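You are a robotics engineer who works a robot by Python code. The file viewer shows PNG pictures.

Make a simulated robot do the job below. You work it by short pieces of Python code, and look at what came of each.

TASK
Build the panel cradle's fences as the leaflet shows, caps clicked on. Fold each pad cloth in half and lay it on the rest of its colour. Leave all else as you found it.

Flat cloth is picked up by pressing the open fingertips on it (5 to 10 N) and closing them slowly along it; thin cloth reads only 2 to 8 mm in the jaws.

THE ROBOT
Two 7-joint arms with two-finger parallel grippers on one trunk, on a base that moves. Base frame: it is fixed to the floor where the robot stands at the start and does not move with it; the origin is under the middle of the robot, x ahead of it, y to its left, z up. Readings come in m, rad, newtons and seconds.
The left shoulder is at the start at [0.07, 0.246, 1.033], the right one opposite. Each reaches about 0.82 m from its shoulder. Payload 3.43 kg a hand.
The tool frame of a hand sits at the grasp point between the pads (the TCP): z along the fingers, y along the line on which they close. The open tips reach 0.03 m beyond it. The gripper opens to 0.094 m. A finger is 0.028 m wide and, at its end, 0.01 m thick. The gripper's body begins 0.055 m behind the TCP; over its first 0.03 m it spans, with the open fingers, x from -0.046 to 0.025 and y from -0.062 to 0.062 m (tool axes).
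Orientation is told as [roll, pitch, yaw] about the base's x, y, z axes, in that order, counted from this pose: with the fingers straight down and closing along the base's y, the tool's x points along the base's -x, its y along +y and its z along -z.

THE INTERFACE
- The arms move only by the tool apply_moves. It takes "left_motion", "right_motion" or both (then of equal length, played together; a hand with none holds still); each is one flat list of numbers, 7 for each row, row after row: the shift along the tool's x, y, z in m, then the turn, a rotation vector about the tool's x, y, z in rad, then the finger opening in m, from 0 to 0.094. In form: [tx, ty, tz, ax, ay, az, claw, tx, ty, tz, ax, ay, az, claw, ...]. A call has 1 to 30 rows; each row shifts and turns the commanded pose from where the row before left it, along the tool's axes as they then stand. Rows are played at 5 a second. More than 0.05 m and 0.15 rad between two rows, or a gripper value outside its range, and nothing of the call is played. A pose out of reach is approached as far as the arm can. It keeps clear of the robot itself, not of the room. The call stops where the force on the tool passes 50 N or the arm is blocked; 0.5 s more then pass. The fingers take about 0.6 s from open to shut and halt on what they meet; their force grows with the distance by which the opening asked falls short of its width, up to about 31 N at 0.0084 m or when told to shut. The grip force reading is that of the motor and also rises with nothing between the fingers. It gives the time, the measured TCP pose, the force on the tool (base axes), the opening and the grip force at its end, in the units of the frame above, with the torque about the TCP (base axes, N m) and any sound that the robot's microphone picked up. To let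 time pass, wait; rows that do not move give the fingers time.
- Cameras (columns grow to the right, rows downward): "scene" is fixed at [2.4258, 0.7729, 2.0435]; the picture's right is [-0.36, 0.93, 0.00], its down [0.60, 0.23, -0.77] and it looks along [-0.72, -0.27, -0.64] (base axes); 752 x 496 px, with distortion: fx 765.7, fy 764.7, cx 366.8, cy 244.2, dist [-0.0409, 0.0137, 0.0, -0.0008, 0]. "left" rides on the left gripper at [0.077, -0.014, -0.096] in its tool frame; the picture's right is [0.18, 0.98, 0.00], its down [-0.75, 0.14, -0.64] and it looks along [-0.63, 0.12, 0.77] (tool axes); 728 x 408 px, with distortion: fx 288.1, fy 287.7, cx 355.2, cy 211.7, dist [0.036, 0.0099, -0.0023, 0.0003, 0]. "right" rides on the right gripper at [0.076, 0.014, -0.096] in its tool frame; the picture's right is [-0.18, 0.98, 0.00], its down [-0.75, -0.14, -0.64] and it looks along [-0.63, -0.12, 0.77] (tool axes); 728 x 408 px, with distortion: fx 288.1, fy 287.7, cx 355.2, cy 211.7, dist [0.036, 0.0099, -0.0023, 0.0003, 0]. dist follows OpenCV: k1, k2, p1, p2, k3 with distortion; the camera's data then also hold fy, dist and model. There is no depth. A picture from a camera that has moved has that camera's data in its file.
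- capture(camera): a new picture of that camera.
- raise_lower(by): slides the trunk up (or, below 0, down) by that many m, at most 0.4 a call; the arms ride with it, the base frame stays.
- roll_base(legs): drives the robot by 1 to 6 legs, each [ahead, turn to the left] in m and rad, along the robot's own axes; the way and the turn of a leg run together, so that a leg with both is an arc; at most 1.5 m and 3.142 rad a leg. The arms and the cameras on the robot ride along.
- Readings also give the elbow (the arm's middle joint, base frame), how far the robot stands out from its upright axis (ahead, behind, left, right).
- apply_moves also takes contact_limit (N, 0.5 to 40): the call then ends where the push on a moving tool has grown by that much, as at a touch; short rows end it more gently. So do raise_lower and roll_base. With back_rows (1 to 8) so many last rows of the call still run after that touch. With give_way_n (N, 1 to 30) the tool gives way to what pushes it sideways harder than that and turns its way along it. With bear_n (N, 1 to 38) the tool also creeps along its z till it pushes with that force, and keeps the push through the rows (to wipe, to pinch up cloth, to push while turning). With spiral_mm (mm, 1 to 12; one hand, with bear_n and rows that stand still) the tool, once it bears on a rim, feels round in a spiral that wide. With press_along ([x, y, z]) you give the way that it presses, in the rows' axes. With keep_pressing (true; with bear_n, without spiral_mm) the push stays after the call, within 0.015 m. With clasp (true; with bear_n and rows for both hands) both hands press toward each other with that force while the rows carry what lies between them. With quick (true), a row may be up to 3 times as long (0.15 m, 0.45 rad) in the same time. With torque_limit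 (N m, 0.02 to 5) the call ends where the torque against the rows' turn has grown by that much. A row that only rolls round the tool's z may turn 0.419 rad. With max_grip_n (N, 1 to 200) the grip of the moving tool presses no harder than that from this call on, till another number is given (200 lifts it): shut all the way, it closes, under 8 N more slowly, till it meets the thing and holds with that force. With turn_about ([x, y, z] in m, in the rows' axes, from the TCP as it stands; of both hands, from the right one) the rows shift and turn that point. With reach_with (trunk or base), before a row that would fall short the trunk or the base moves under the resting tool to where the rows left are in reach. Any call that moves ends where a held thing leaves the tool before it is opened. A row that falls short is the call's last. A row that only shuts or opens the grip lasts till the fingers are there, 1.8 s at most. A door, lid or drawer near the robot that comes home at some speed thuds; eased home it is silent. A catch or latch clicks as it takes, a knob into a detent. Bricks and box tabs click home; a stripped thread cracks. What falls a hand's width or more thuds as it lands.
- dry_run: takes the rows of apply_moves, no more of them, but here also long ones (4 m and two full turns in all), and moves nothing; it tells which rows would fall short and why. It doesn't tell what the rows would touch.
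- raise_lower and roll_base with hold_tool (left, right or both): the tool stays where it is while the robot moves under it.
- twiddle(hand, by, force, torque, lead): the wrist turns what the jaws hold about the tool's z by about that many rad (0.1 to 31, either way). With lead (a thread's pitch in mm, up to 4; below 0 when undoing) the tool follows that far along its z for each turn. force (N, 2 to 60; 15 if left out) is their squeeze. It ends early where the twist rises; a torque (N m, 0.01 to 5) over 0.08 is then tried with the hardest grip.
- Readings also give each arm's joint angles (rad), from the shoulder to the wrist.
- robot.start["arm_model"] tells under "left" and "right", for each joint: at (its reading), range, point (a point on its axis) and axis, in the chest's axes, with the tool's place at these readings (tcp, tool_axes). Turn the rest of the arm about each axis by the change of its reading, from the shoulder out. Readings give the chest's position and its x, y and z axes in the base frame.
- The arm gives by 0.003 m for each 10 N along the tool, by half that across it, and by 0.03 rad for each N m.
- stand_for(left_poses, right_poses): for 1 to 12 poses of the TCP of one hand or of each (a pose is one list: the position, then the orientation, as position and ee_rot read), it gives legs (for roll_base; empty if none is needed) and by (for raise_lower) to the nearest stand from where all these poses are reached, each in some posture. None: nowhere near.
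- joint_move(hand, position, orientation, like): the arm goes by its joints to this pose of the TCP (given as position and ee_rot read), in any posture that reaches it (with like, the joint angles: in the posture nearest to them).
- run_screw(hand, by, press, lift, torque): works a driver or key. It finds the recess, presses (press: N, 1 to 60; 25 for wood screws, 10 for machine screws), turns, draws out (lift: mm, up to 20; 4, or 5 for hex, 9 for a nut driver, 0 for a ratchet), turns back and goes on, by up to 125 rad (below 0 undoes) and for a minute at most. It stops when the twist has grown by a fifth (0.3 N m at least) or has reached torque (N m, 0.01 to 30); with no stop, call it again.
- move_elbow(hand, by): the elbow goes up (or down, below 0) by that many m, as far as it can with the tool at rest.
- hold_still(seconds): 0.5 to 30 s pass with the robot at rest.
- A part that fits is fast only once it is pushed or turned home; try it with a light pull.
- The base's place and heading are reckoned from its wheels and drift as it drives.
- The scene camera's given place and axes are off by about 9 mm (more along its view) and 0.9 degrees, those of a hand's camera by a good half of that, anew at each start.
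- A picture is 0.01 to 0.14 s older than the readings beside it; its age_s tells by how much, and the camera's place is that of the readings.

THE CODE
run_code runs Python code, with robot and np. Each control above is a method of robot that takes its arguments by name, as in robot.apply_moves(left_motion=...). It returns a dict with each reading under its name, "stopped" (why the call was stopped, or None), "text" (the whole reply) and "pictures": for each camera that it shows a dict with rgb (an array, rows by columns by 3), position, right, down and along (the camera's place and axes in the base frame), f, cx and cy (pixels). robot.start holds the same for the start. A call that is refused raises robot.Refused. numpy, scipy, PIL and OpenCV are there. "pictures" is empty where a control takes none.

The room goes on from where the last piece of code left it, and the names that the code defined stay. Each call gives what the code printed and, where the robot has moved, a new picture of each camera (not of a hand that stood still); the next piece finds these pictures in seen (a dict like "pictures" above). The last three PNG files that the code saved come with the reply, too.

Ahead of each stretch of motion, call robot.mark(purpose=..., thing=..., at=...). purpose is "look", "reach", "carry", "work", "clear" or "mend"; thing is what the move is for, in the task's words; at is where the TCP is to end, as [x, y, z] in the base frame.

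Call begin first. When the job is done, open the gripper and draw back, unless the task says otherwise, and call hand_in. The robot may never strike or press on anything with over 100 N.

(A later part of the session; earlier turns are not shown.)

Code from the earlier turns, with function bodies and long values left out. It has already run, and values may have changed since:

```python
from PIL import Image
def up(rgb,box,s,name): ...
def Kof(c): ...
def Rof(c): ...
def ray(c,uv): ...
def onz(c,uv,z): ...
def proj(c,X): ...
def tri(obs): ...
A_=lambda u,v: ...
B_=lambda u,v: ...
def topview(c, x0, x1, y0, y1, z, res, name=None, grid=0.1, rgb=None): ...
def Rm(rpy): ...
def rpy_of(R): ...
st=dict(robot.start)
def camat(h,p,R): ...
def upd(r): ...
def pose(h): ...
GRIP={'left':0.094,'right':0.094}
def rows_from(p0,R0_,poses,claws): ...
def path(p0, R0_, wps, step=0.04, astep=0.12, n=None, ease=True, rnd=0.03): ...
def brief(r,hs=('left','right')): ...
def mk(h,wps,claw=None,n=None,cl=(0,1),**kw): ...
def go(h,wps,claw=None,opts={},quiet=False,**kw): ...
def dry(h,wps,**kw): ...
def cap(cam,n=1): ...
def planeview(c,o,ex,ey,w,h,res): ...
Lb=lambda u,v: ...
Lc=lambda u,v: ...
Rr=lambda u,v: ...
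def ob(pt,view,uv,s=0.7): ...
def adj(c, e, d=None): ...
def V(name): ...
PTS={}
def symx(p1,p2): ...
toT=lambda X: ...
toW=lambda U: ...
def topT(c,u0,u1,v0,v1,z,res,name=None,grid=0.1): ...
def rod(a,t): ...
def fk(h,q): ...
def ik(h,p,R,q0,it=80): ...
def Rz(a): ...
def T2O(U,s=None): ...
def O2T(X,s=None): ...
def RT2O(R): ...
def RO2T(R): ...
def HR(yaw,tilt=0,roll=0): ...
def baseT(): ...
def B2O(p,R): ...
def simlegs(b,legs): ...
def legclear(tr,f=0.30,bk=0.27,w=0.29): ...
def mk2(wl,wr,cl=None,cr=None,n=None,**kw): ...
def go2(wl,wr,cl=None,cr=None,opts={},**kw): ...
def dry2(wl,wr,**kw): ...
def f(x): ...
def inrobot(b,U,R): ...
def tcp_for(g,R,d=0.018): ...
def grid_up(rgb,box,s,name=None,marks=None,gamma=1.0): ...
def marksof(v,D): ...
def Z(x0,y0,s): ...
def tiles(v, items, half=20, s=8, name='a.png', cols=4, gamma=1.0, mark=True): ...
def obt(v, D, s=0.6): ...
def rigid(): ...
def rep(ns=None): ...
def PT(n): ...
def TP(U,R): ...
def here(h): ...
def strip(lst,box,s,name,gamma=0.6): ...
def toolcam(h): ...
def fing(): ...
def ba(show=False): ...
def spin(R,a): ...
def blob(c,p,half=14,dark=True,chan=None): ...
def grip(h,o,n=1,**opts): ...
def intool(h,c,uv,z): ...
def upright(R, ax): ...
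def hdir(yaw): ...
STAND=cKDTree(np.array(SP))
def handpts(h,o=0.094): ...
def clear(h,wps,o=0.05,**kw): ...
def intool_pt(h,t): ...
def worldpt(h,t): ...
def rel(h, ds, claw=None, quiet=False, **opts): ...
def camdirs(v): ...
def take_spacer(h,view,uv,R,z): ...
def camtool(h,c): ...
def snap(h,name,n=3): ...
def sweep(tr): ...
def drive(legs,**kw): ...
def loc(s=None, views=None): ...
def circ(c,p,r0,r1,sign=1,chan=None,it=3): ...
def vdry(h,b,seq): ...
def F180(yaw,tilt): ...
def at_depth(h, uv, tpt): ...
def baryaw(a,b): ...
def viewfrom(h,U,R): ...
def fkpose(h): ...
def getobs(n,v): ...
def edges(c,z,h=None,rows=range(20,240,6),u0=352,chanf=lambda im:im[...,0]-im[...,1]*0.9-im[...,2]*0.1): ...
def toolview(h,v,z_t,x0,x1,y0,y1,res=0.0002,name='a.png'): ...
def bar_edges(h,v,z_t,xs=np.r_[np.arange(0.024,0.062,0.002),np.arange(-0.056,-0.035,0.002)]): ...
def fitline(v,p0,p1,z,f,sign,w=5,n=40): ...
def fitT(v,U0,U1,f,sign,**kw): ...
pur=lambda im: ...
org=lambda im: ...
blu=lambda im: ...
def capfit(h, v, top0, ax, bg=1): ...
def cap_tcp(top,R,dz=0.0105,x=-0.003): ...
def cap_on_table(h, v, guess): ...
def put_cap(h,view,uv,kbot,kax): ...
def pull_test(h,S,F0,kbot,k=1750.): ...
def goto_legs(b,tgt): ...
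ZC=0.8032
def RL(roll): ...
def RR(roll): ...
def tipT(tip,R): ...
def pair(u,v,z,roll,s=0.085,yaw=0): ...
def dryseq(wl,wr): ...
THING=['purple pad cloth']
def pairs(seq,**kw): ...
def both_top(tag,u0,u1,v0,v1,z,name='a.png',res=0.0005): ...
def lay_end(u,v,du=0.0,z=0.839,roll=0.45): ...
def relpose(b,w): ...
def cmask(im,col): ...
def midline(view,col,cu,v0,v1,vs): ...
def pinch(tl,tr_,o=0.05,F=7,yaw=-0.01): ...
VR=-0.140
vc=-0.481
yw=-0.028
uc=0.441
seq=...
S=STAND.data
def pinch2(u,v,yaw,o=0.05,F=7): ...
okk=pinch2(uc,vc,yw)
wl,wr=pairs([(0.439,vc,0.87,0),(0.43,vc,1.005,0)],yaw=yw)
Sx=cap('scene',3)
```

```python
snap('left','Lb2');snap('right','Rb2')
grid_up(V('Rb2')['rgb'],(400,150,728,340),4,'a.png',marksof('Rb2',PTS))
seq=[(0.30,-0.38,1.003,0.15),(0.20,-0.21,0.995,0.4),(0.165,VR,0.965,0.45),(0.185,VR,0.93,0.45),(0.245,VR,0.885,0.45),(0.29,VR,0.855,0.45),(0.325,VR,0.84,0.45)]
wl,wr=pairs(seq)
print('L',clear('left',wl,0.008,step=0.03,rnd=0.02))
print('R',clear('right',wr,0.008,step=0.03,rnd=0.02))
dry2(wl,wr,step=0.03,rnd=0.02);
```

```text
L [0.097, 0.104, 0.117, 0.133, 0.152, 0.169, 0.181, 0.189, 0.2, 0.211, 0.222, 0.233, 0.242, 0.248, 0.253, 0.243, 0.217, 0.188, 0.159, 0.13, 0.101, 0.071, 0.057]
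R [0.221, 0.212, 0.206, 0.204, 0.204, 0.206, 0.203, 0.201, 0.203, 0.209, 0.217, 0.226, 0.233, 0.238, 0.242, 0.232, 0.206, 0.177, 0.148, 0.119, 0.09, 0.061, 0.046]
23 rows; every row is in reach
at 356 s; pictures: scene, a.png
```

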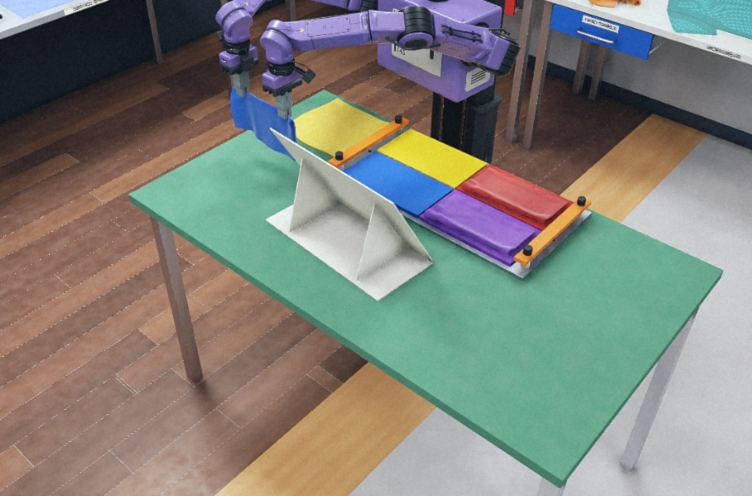

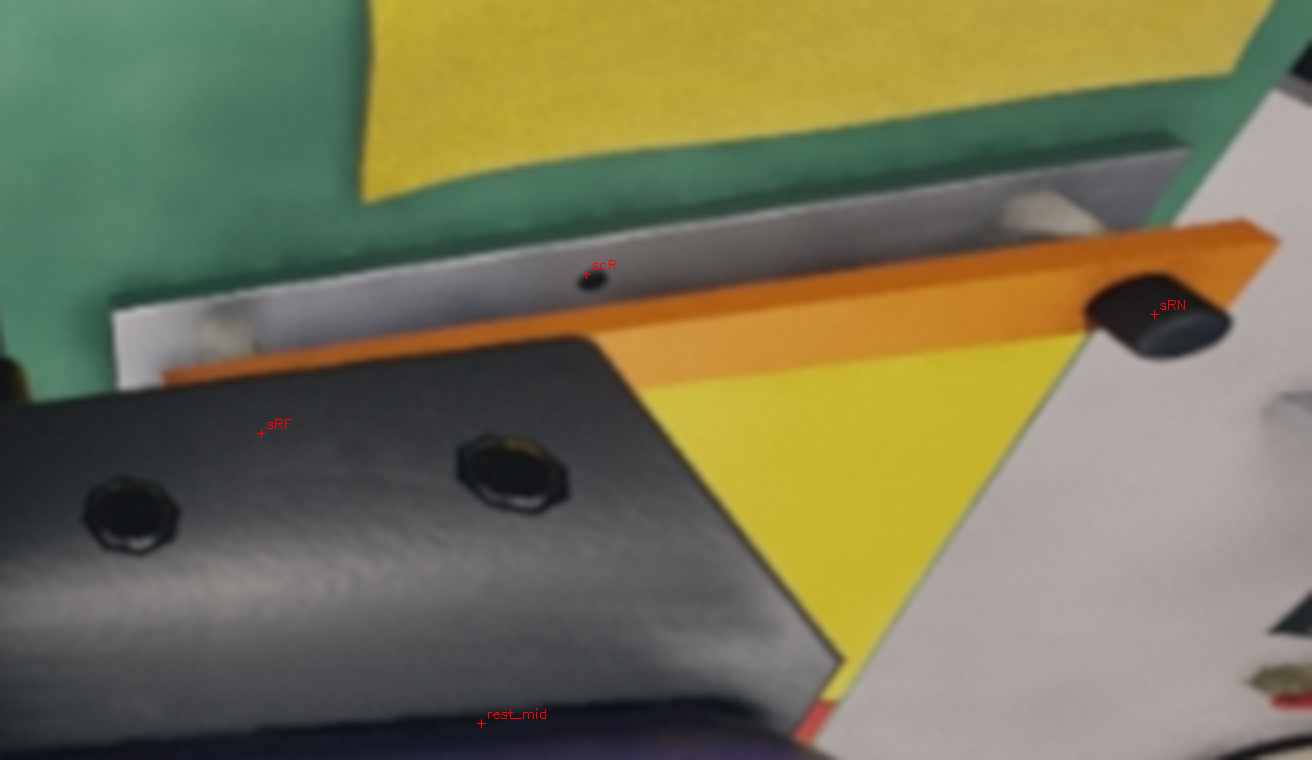

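```python
z=Z(400,150,4);ob('scR','Rb2',z(592,279),0.5);loc()
wl,wr=pairs(seq)
robot.mark(purpose='carry',thing=THING[0],at=list(T2O([0.335,VR,0.867])))
r=go2(wl,wr,step=0.03,rnd=0.02)
both_top('b3',0.15,0.42,-0.33,0.05,0.83)
Sx=cap('scene',3);grid_up(Sx['rgb'],(300,90,610,290),4,'b.png');
```

```text
loc [-0.0148 -0.0134  0.0399] cost 7.8 [-0.1392 -0.2947 -0.1041]
t 360.7 stopped: None
  left [0.9079 0.2798 0.8683] [-0.45   0.002 -1.965] F [-1.7, -0.5, 1.0] T [-0.16, -0.22, 0.01] open 0.0044 gf 28.3
  right [0.8433 0.1228 0.8671] [0.447 0.002 1.169] F [0.3, 1.5, 0.1] T [0.06, -0.03, -0.06] open 0.0047 gf 19.4
  > left joints allow a turn about the tool's z of: [3.491, -4.538]
  > right joints allow a turn about the tool's z of: [1.222, -4.712]
at 361 s; pictures: scene, right, left, a.png, b.png
```

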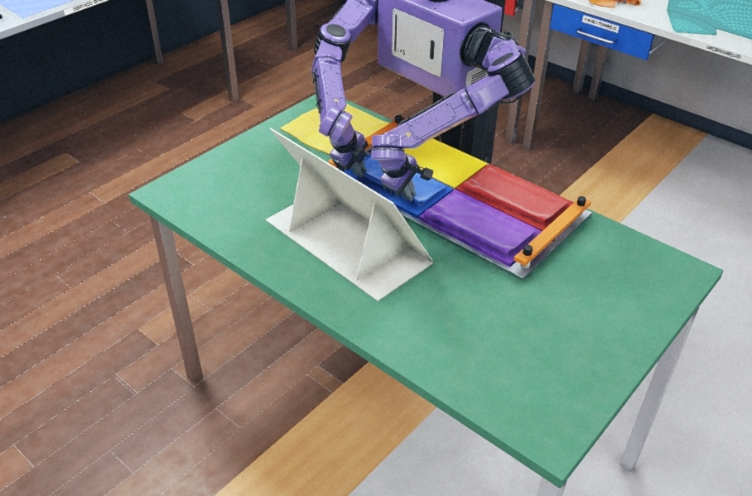

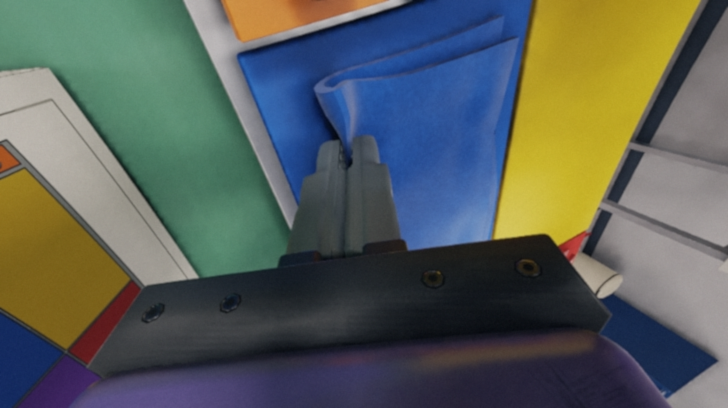

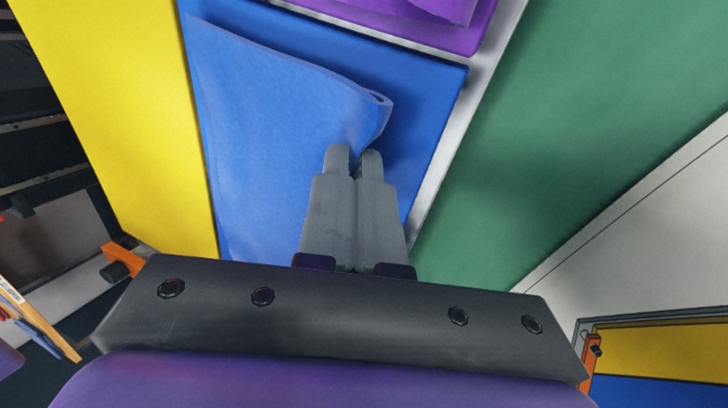

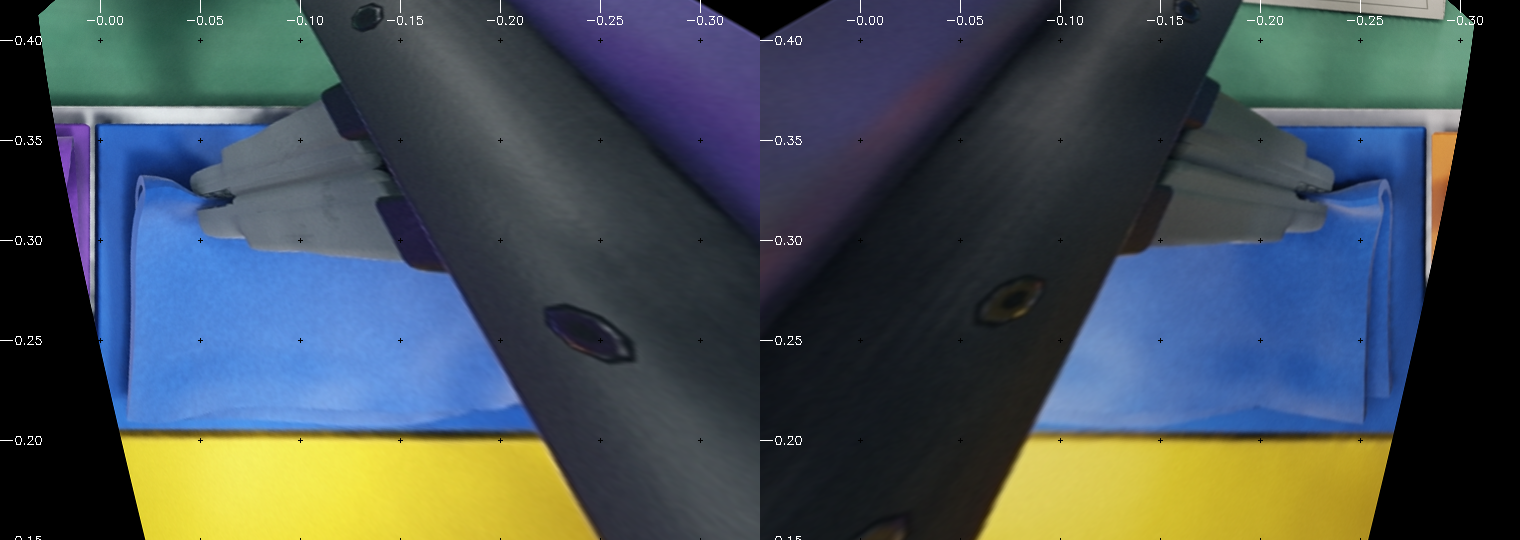

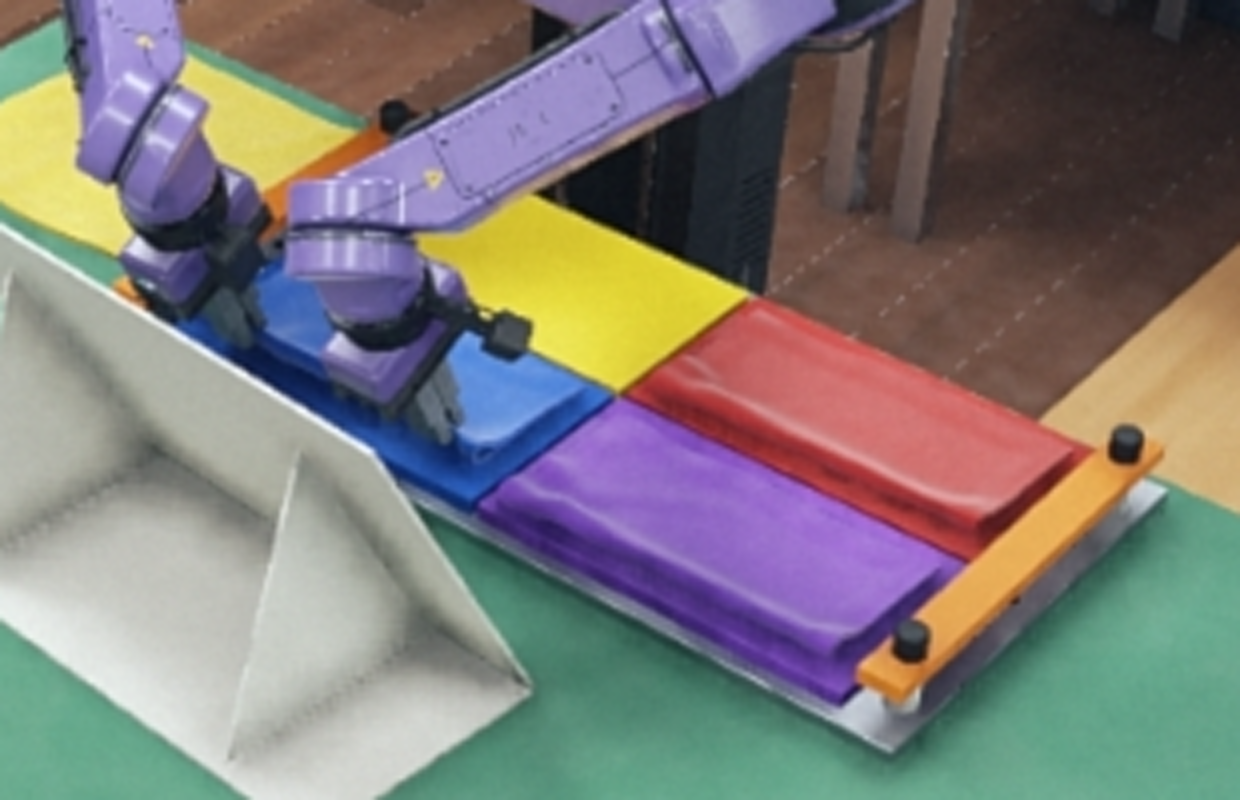

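```python
lay_end(0.325,VR,du=0.005)
bY=np.array([-0.304,-0.286,0.0])
a,b=pair(0.148,-0.4785,0.905,0,yaw=-0.015)
wl,wr=pairs([(0.335,VR,0.905,0.3),(0.30,-0.22,0.925,0.1)])
wl.append(relpose(bY,a));wr.append(relpose(bY,b))
print(O2T(wl[-1][0]),O2T(wr[-1][0]))
print('L',clear('left',wl,0.05,step=0.035,rnd=0.03));print('R',clear('right',wr,0.05,step=0.035,rnd=0.03))
dry2(wl,wr,step=0.035,rnd=0.03)
both_top('b4',0.15,0.42,-0.33,0.05,0.83)
```

```text
t 361.5 stopped: None
  left [0.9148 0.2777 0.8662] [-0.449  0.    -1.974] F [-1.8, -2.6, 1.5] T [0.01, -0.18, -0.04] open 0.0044 gf 28.4
  right [0.848  0.121  0.8659] [0.447 0.002 1.169] F [0.8, 2.5, 0.5] T [0.0, 0.05, 0.0] open 0.0049 gf 20.0
  > left joints allow a turn about the tool's z of: [3.491, -4.538]
  > right joints allow a turn about the tool's z of: [1.222, -4.538]
t 363.2 stopped: None
  > left joints allow a turn about the tool's z of: [3.491, -4.363]
  > right joints allow a turn about the tool's z of: [1.396, -4.538]
[ 0.3004 -0.4487  0.935 ] [ 0.2802 -0.6175  0.935 ]
L [0.068, 0.095, 0.117, 0.131, 0.136, 0.134, 0.131, 0.128, 0.125, 0.125, 0.135, 0.153, 0.176, 0.189]
R [0.057, 0.084, 0.106, 0.121, 0.13, 0.14, 0.152, 0.168, 0.19, 0.215, 0.243, 0.273, 0.304, 0.32]
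14 rows; every row is in reach
at 363 s; pictures: scene, right, left, a.png
```

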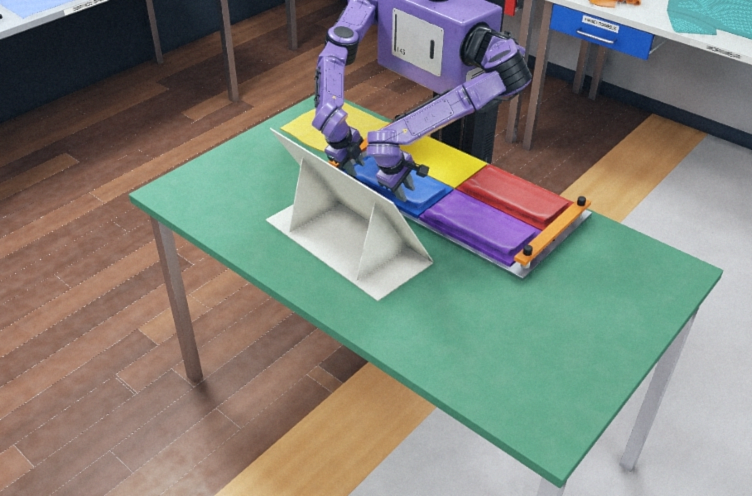

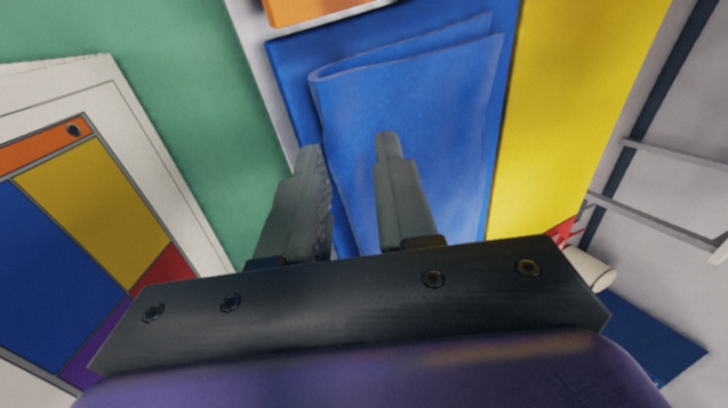

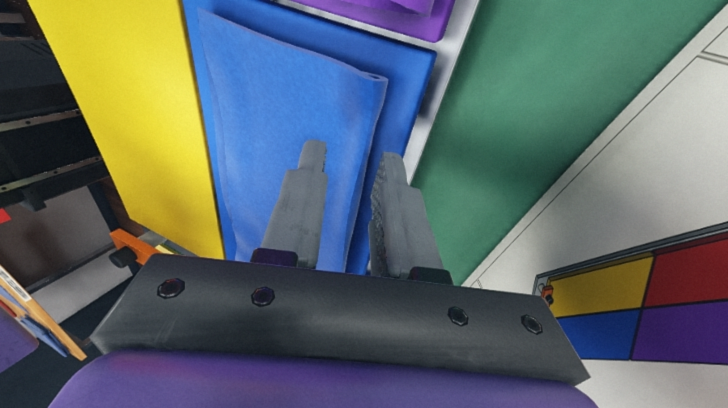

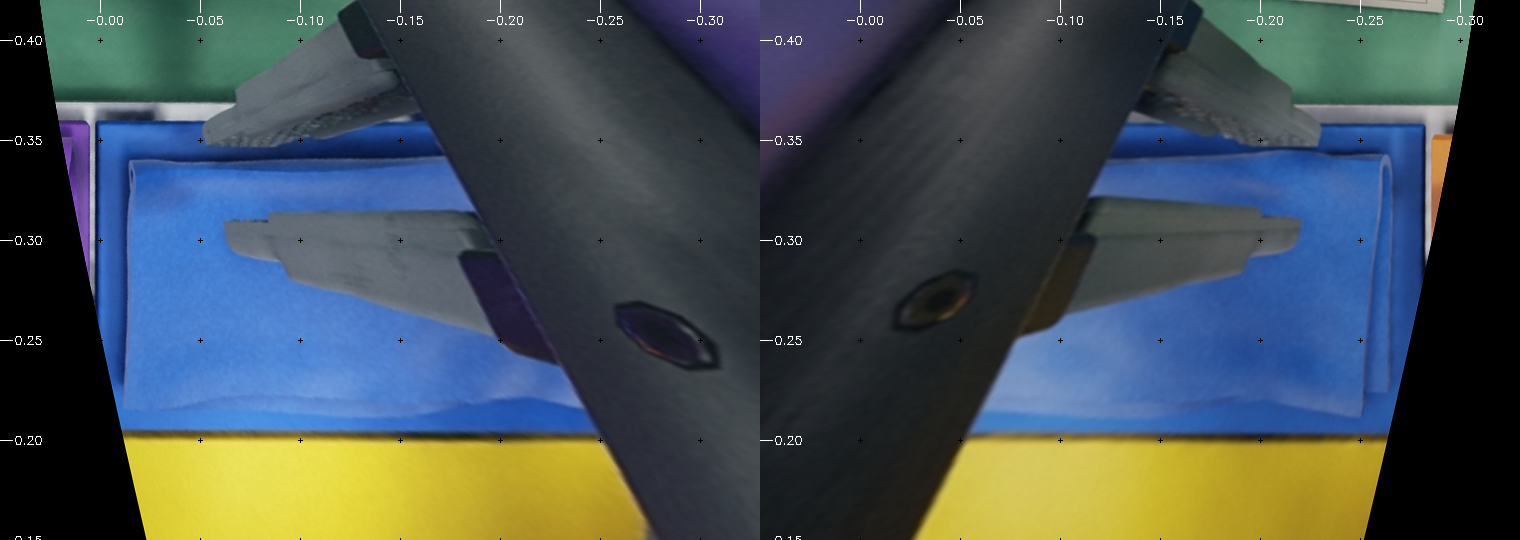

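```python
THING[0]='yellow pad cloth'
robot.mark(purpose='reach',thing=THING[0],at=list(T2O([0.148,-0.4785,0.935])))
r=go2(wl,wr,0.05,0.05,step=0.035,rnd=0.03)
b0=baseT();lg=[(-0.165,-b0[2])];tr=simlegs(b0,lg);print(tr[-1]);sweep(tr)
if not r['stopped']:
    r=drive(lg)
    snap('left','Ly1');snap('right','Ry1')
    a=grid_up(V('Ly1')['rgb'],(0,0,728,408),2,'a.png',marksof('Ly1',PTS))
    b=grid_up(V('Ry1')['rgb'],(0,0,728,408),2,'b.png',marksof('Ry1',PTS))
    print(here('left')[0],here('right')[0])
```

```text
t 366.5 stopped: None
  left [ 0.7216 -0.0688  0.935 ] [-0.005  0.002 -2.087] F [0.2, -0.6, 0.1] T [0.1, 0.01, 0.0] open 0.0504 gf 0.1
  right [ 0.6379 -0.2157  0.9366] [-0.003  0.003  1.056] F [1.1, -0.2, -0.2] T [0.04, 0.17, 0.0] open 0.0499 gf 0.1
  > left joints allow a turn about the tool's z of: [3.84, -1.396]
  > right joints allow a turn about the tool's z of: [1.222, -4.887]
[-0.3039 -0.2861  0.    ]
stand clearance 0.189 extent [-0.1707 -0.8875] [ 0.3712 -0.0342] lowest 0.9027874361579462
t 368.4 stopped: None
stand 15 [-0.3061 -0.286   0.0069] [0.2277, 0.3165, 1.1148]
[ 0.1481 -0.3954  0.9358] [ 0.1456 -0.5641  0.9372]
at 368 s; pictures: scene, right, left, a.png, b.png
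```

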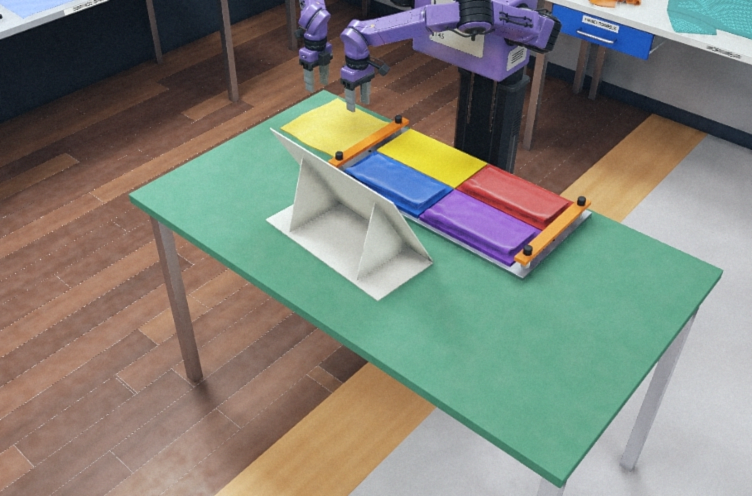

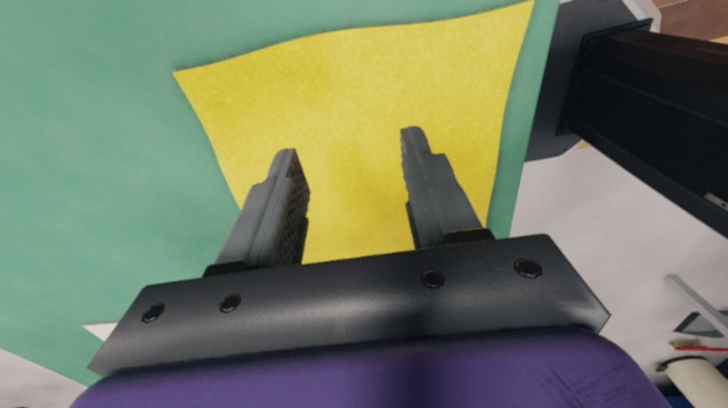

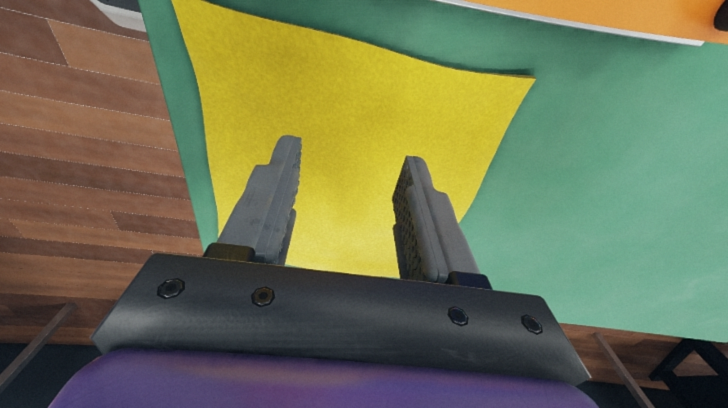

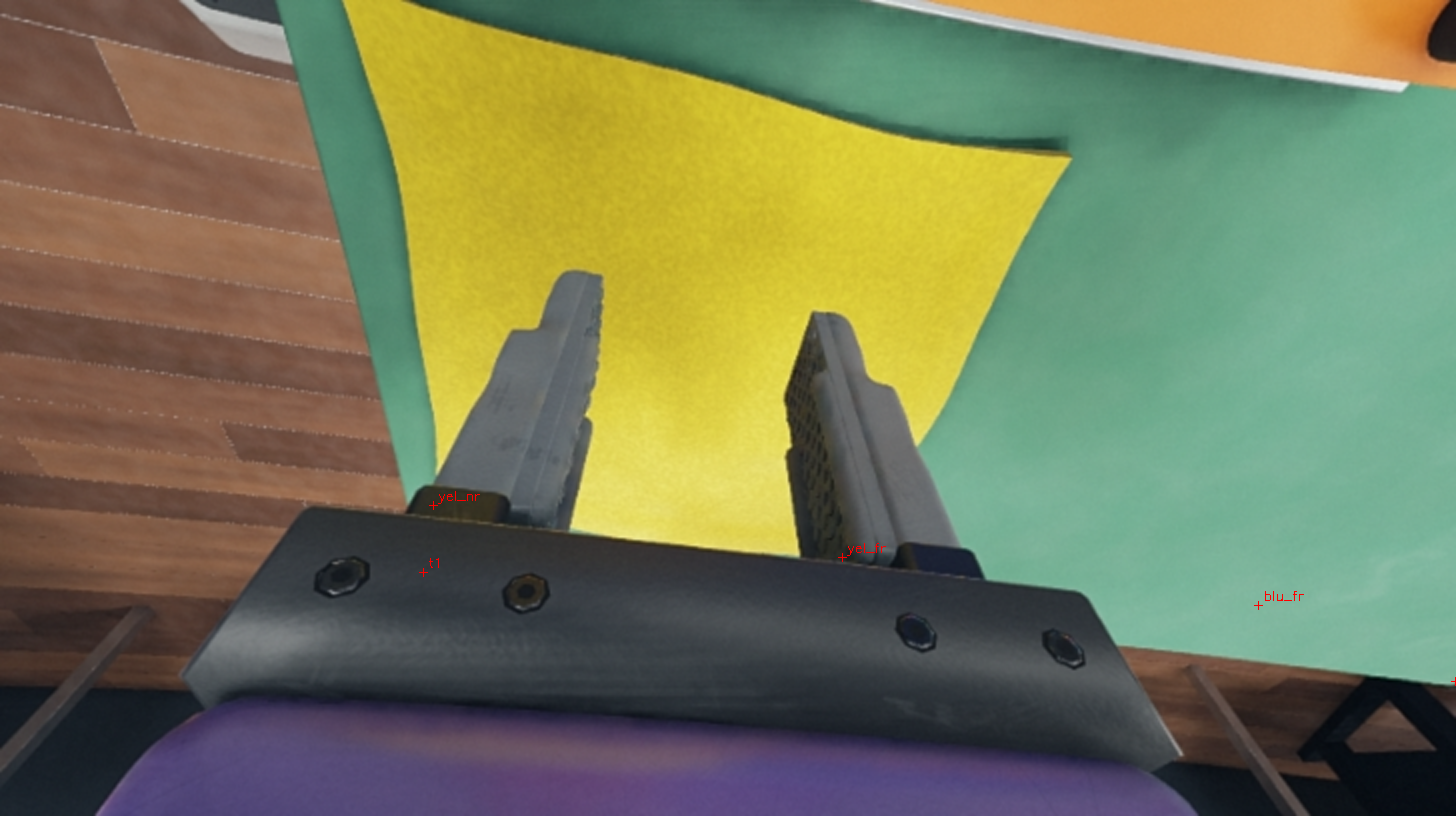

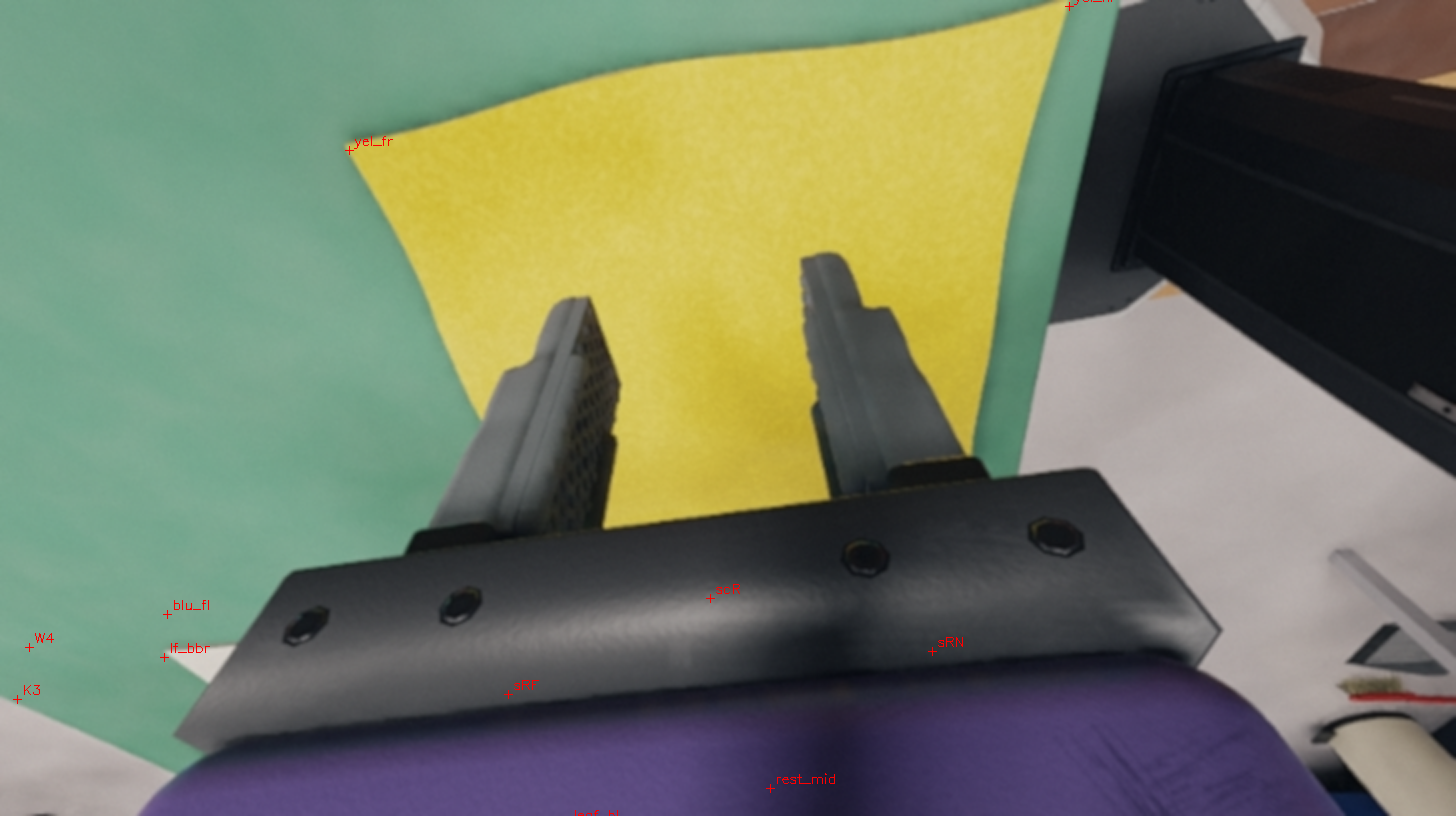

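```python
z=Z(0,0,2)
ob('yel_fr','Ry1',z(345,144),1);ob('yel_nr','Ry1',z(1069,0),1.5);ob('lf_bbr','Ry1',z(165,650),1.5)
loc()
a=topT(V('Ly1'),-0.02,0.32,-0.65,-0.30,ZC,0.0005,None,0.05);b=topT(V('Ry1'),-0.02,0.32,-0.65,-0.30,ZC,0.0005,None,0.05);Image.fromarray(np.hstack([a,b])).save('a.png')
mL=midline('Ly1','yellow',0.15,-0.65,-0.335,[-0.37,-0.385,-0.40,-0.415])
mR=midline('Ry1','yellow',0.15,-0.65,-0.335,[-0.545,-0.56,-0.575,-0.59])
seqY=[(0.13,-0.33,1.005,0.15),(0.07,-0.18,1.0,0.38),(0.015,VR,0.97,0.45),(0.03,VR,0.93,0.45),(0.088,VR,0.885,0.45),(0.132,VR,0.855,0.45),(0.168,VR,0.84,0.45)]
wl,wr=pairs([(0.15,-0.48,0.8045,0),(0.15,-0.48,1.005,0)]+seqY)
dryseq(wl,wr);print(here('left')[0],here('right')[0])
```

```text
loc [-0.0142 -0.0115  0.0397] cost 1.8 [-0.3062 -0.2841  0.0067]
Ly1 [[0.028, 0.279], [0.0305, 0.279], [0.032, 0.2795], [0.032, 0.2805]] mid 0.1551 v ends -0.352 -0.6075
Ry1 [[0.027, 0.2745], [0.025, 0.2735], [0.023, 0.2725], [0.0205, 0.2725]] mid 0.1486 v ends -0.375 -0.607
every row is in reach
[ 0.148  -0.3935  0.9358] [ 0.1455 -0.5622  0.9372]
at 368 s; pictures: scene, a.png
```

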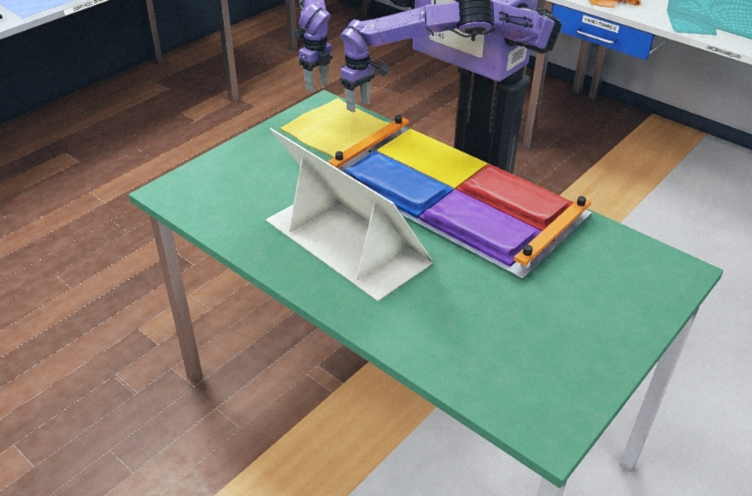

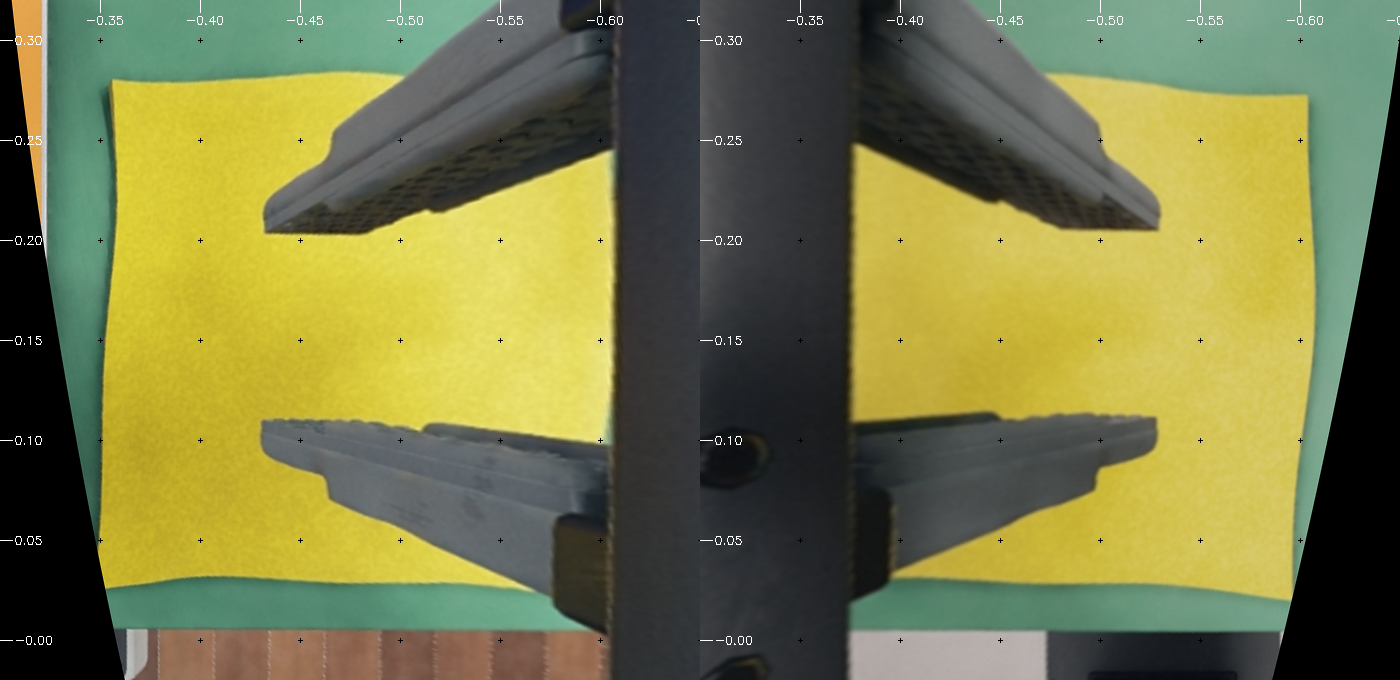

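```python
uc,vc,yw=0.152,-0.480,-0.03
okk=pinch2(uc,vc,yw)
print(okk,here('left')[0],here('right')[0])
if okk:
    wl,wr=pairs([(0.151,vc,1.005,0)],yaw=yw)
    r=go2(wl,wr,step=0.03)
    snap('left','Ly2');snap('right','Ry2')
    grid_up(V('Ry2')['rgb'],(200,100,728,340),3,'a.png',marksof('Ry2',PTS))
    Sx=cap('scene',3);grid_up(Sx['rgb'],(240,0,520,220),4,'b.png');
```

```text
t 370.1 stopped: None
  left [0.6087 0.0354 0.8349] [ 0.     0.003 -1.997] F [0.3, 0.3, 2.9] T [0.05, -0.04, 0.0] open 0.0504 gf 0.1
  right [ 0.5377 -0.1189  0.8343] [0.    0.002 1.141] F [1.0, -0.7, 2.0] T [-0.09, 0.14, 0.02] open 0.0499 gf 0.0
  > left joints allow a turn about the tool's z of: [3.316, -1.222]
  > right joints allow a turn about the tool's z of: [1.047, -5.061]
t 377.8 stopped: None
  left [0.6075 0.0358 0.8342] [-0.002  0.    -1.998] F [-1.8, 1.8, 6.7] T [0.04, 0.01, -0.01] open 0.0086 gf 5.3
  right [ 0.5374 -0.1179  0.8338] [-0.005 -0.002  1.143] F [0.9, 0.8, 6.4] T [-0.06, 0.21, -0.01] open 0.0081 gf 7.1
  > left joints allow a turn about the tool's z of: [3.316, -1.222]
  > right joints allow a turn about the tool's z of: [1.047, -5.061]
True [ 0.1543 -0.3953  0.8342] [ 0.1497 -0.5642  0.8338]
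t 380.0 stopped: None
  left [0.6079 0.0357 1.0312] [-0.002 -0.002 -2.   ] F [-0.4, -0.7, -0.7] T [0.01, -0.04, -0.01] open 0.0044 gf 29.7
  right [ 0.5381 -0.1195  1.0315] [0.004 0.004 1.135] F [0.9, 0.7, -1.0] T [0.01, 0.11, -0.01] open 0.007 gf 3.8
  > left joints allow a turn about the tool's z of: [3.84, -1.396]
  > right joints allow a turn about the tool's z of: [1.396, -4.712]
at 383 s; pictures: scene, right, left, a.png, b.png
```

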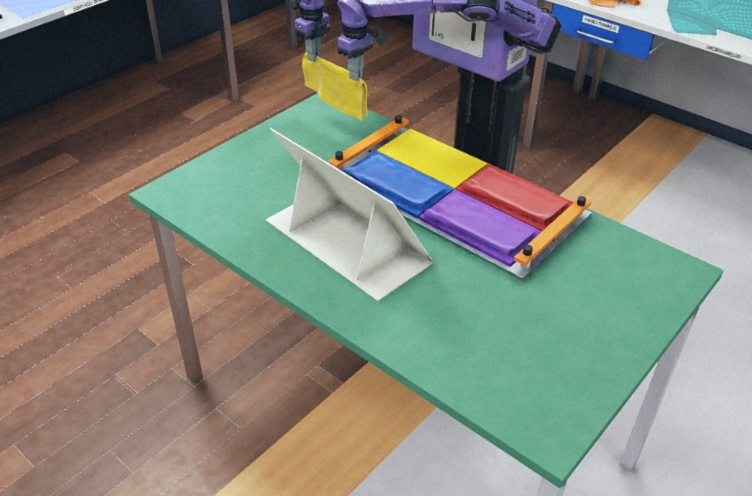

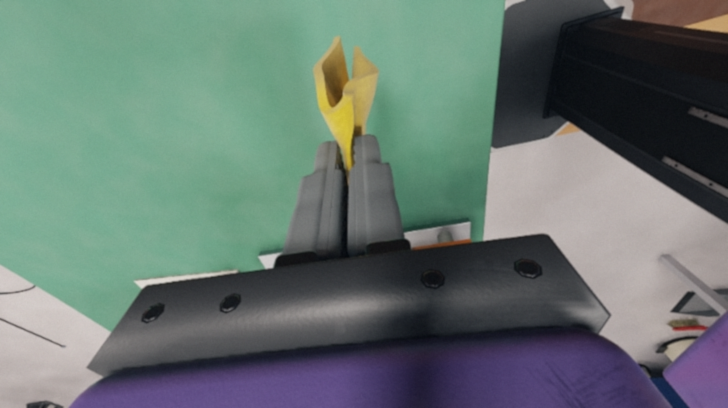

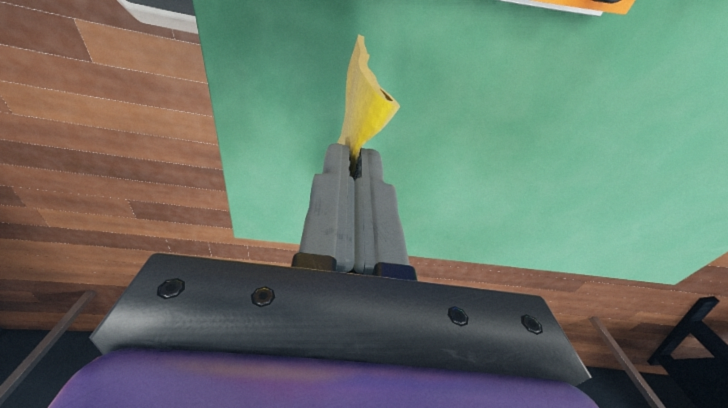

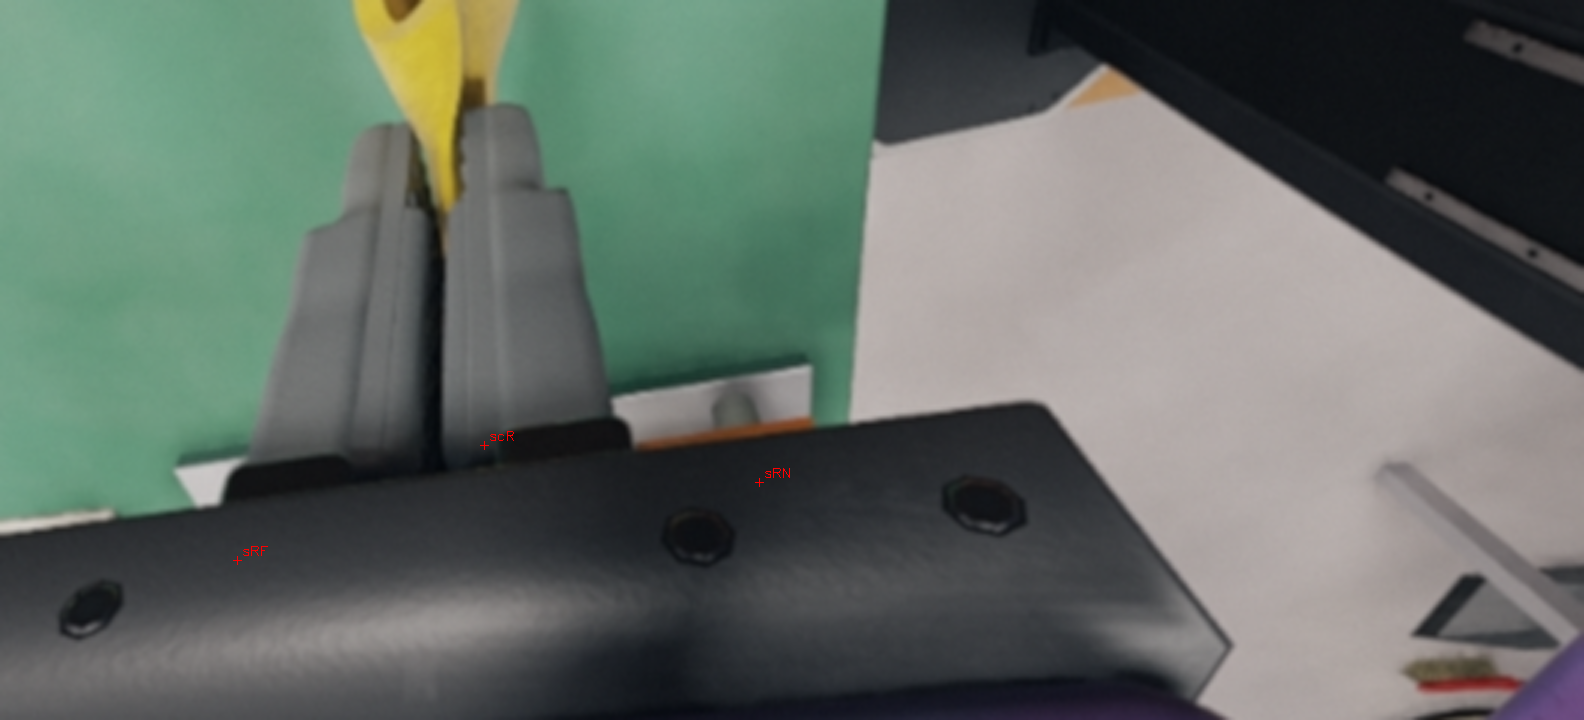

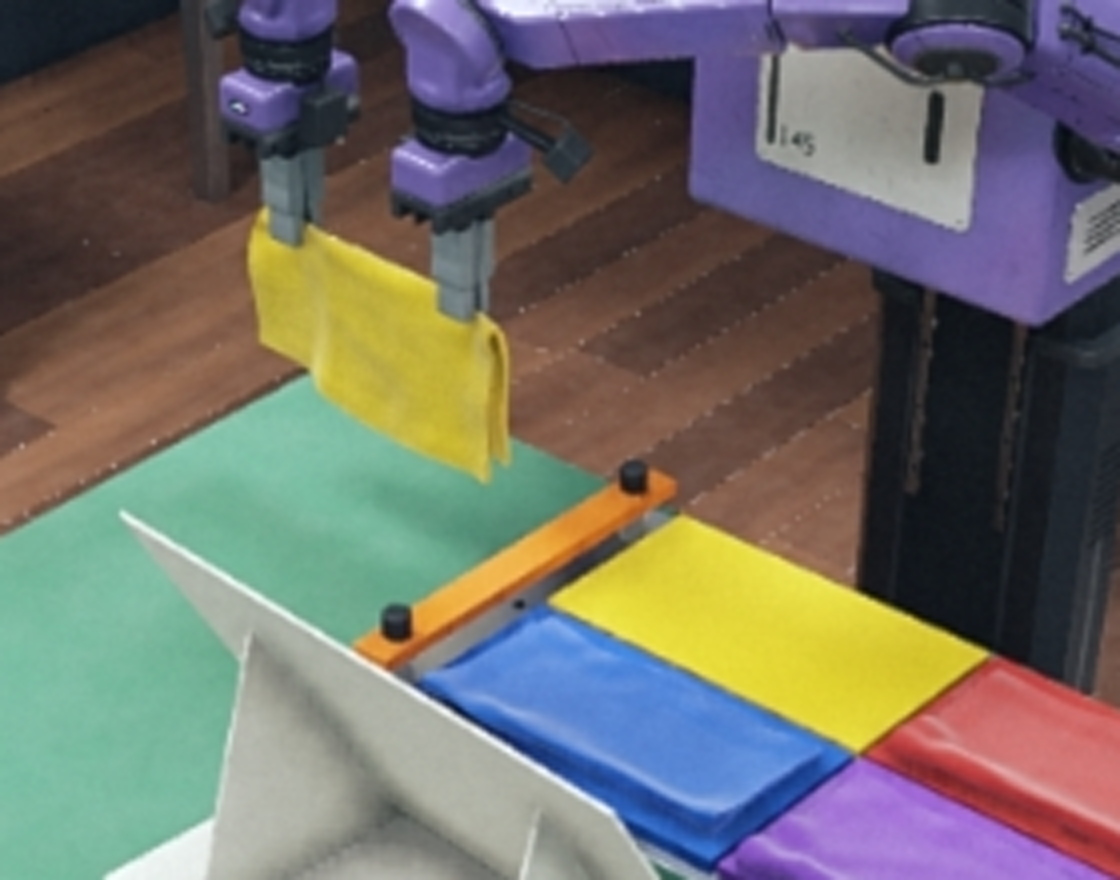

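```python
wl,wr=pairs(seqY)
d=dry2(wl,wr,step=0.03,rnd=0.02)
if 'every row is in reach' in d['text']:
    robot.mark(purpose='carry',thing=THING[0],at=list(T2O([0.18,VR,0.867])))
    r=go2(wl,wr,step=0.03,rnd=0.02)
    both_top('y3',-0.01,0.26,-0.33,0.05,0.83)
    Sx=cap('scene',3);grid_up(Sx['rgb'],(300,90,610,290),4,'b.png');
```

```text
21 rows; every row is in reach
t 387.4 stopped: None
  left [0.7661 0.3384 0.8676] [-0.447  0.    -1.976] F [-0.6, 0.2, 1.1] T [-0.08, -0.16, -0.02] open 0.0042 gf 29.1
  right [0.6971 0.1832 0.8671] [0.454 0.    1.176] F [0.3, 0.4, 0.0] T [0.0, 0.05, 0.0] open 0.007 gf 3.0
  > left joints allow a turn about the tool's z of: [3.316, -4.363]
  > right joints allow a turn about the tool's z of: [1.222, -4.712]
at 387 s; pictures: scene, right, left, a.png, b.png
```

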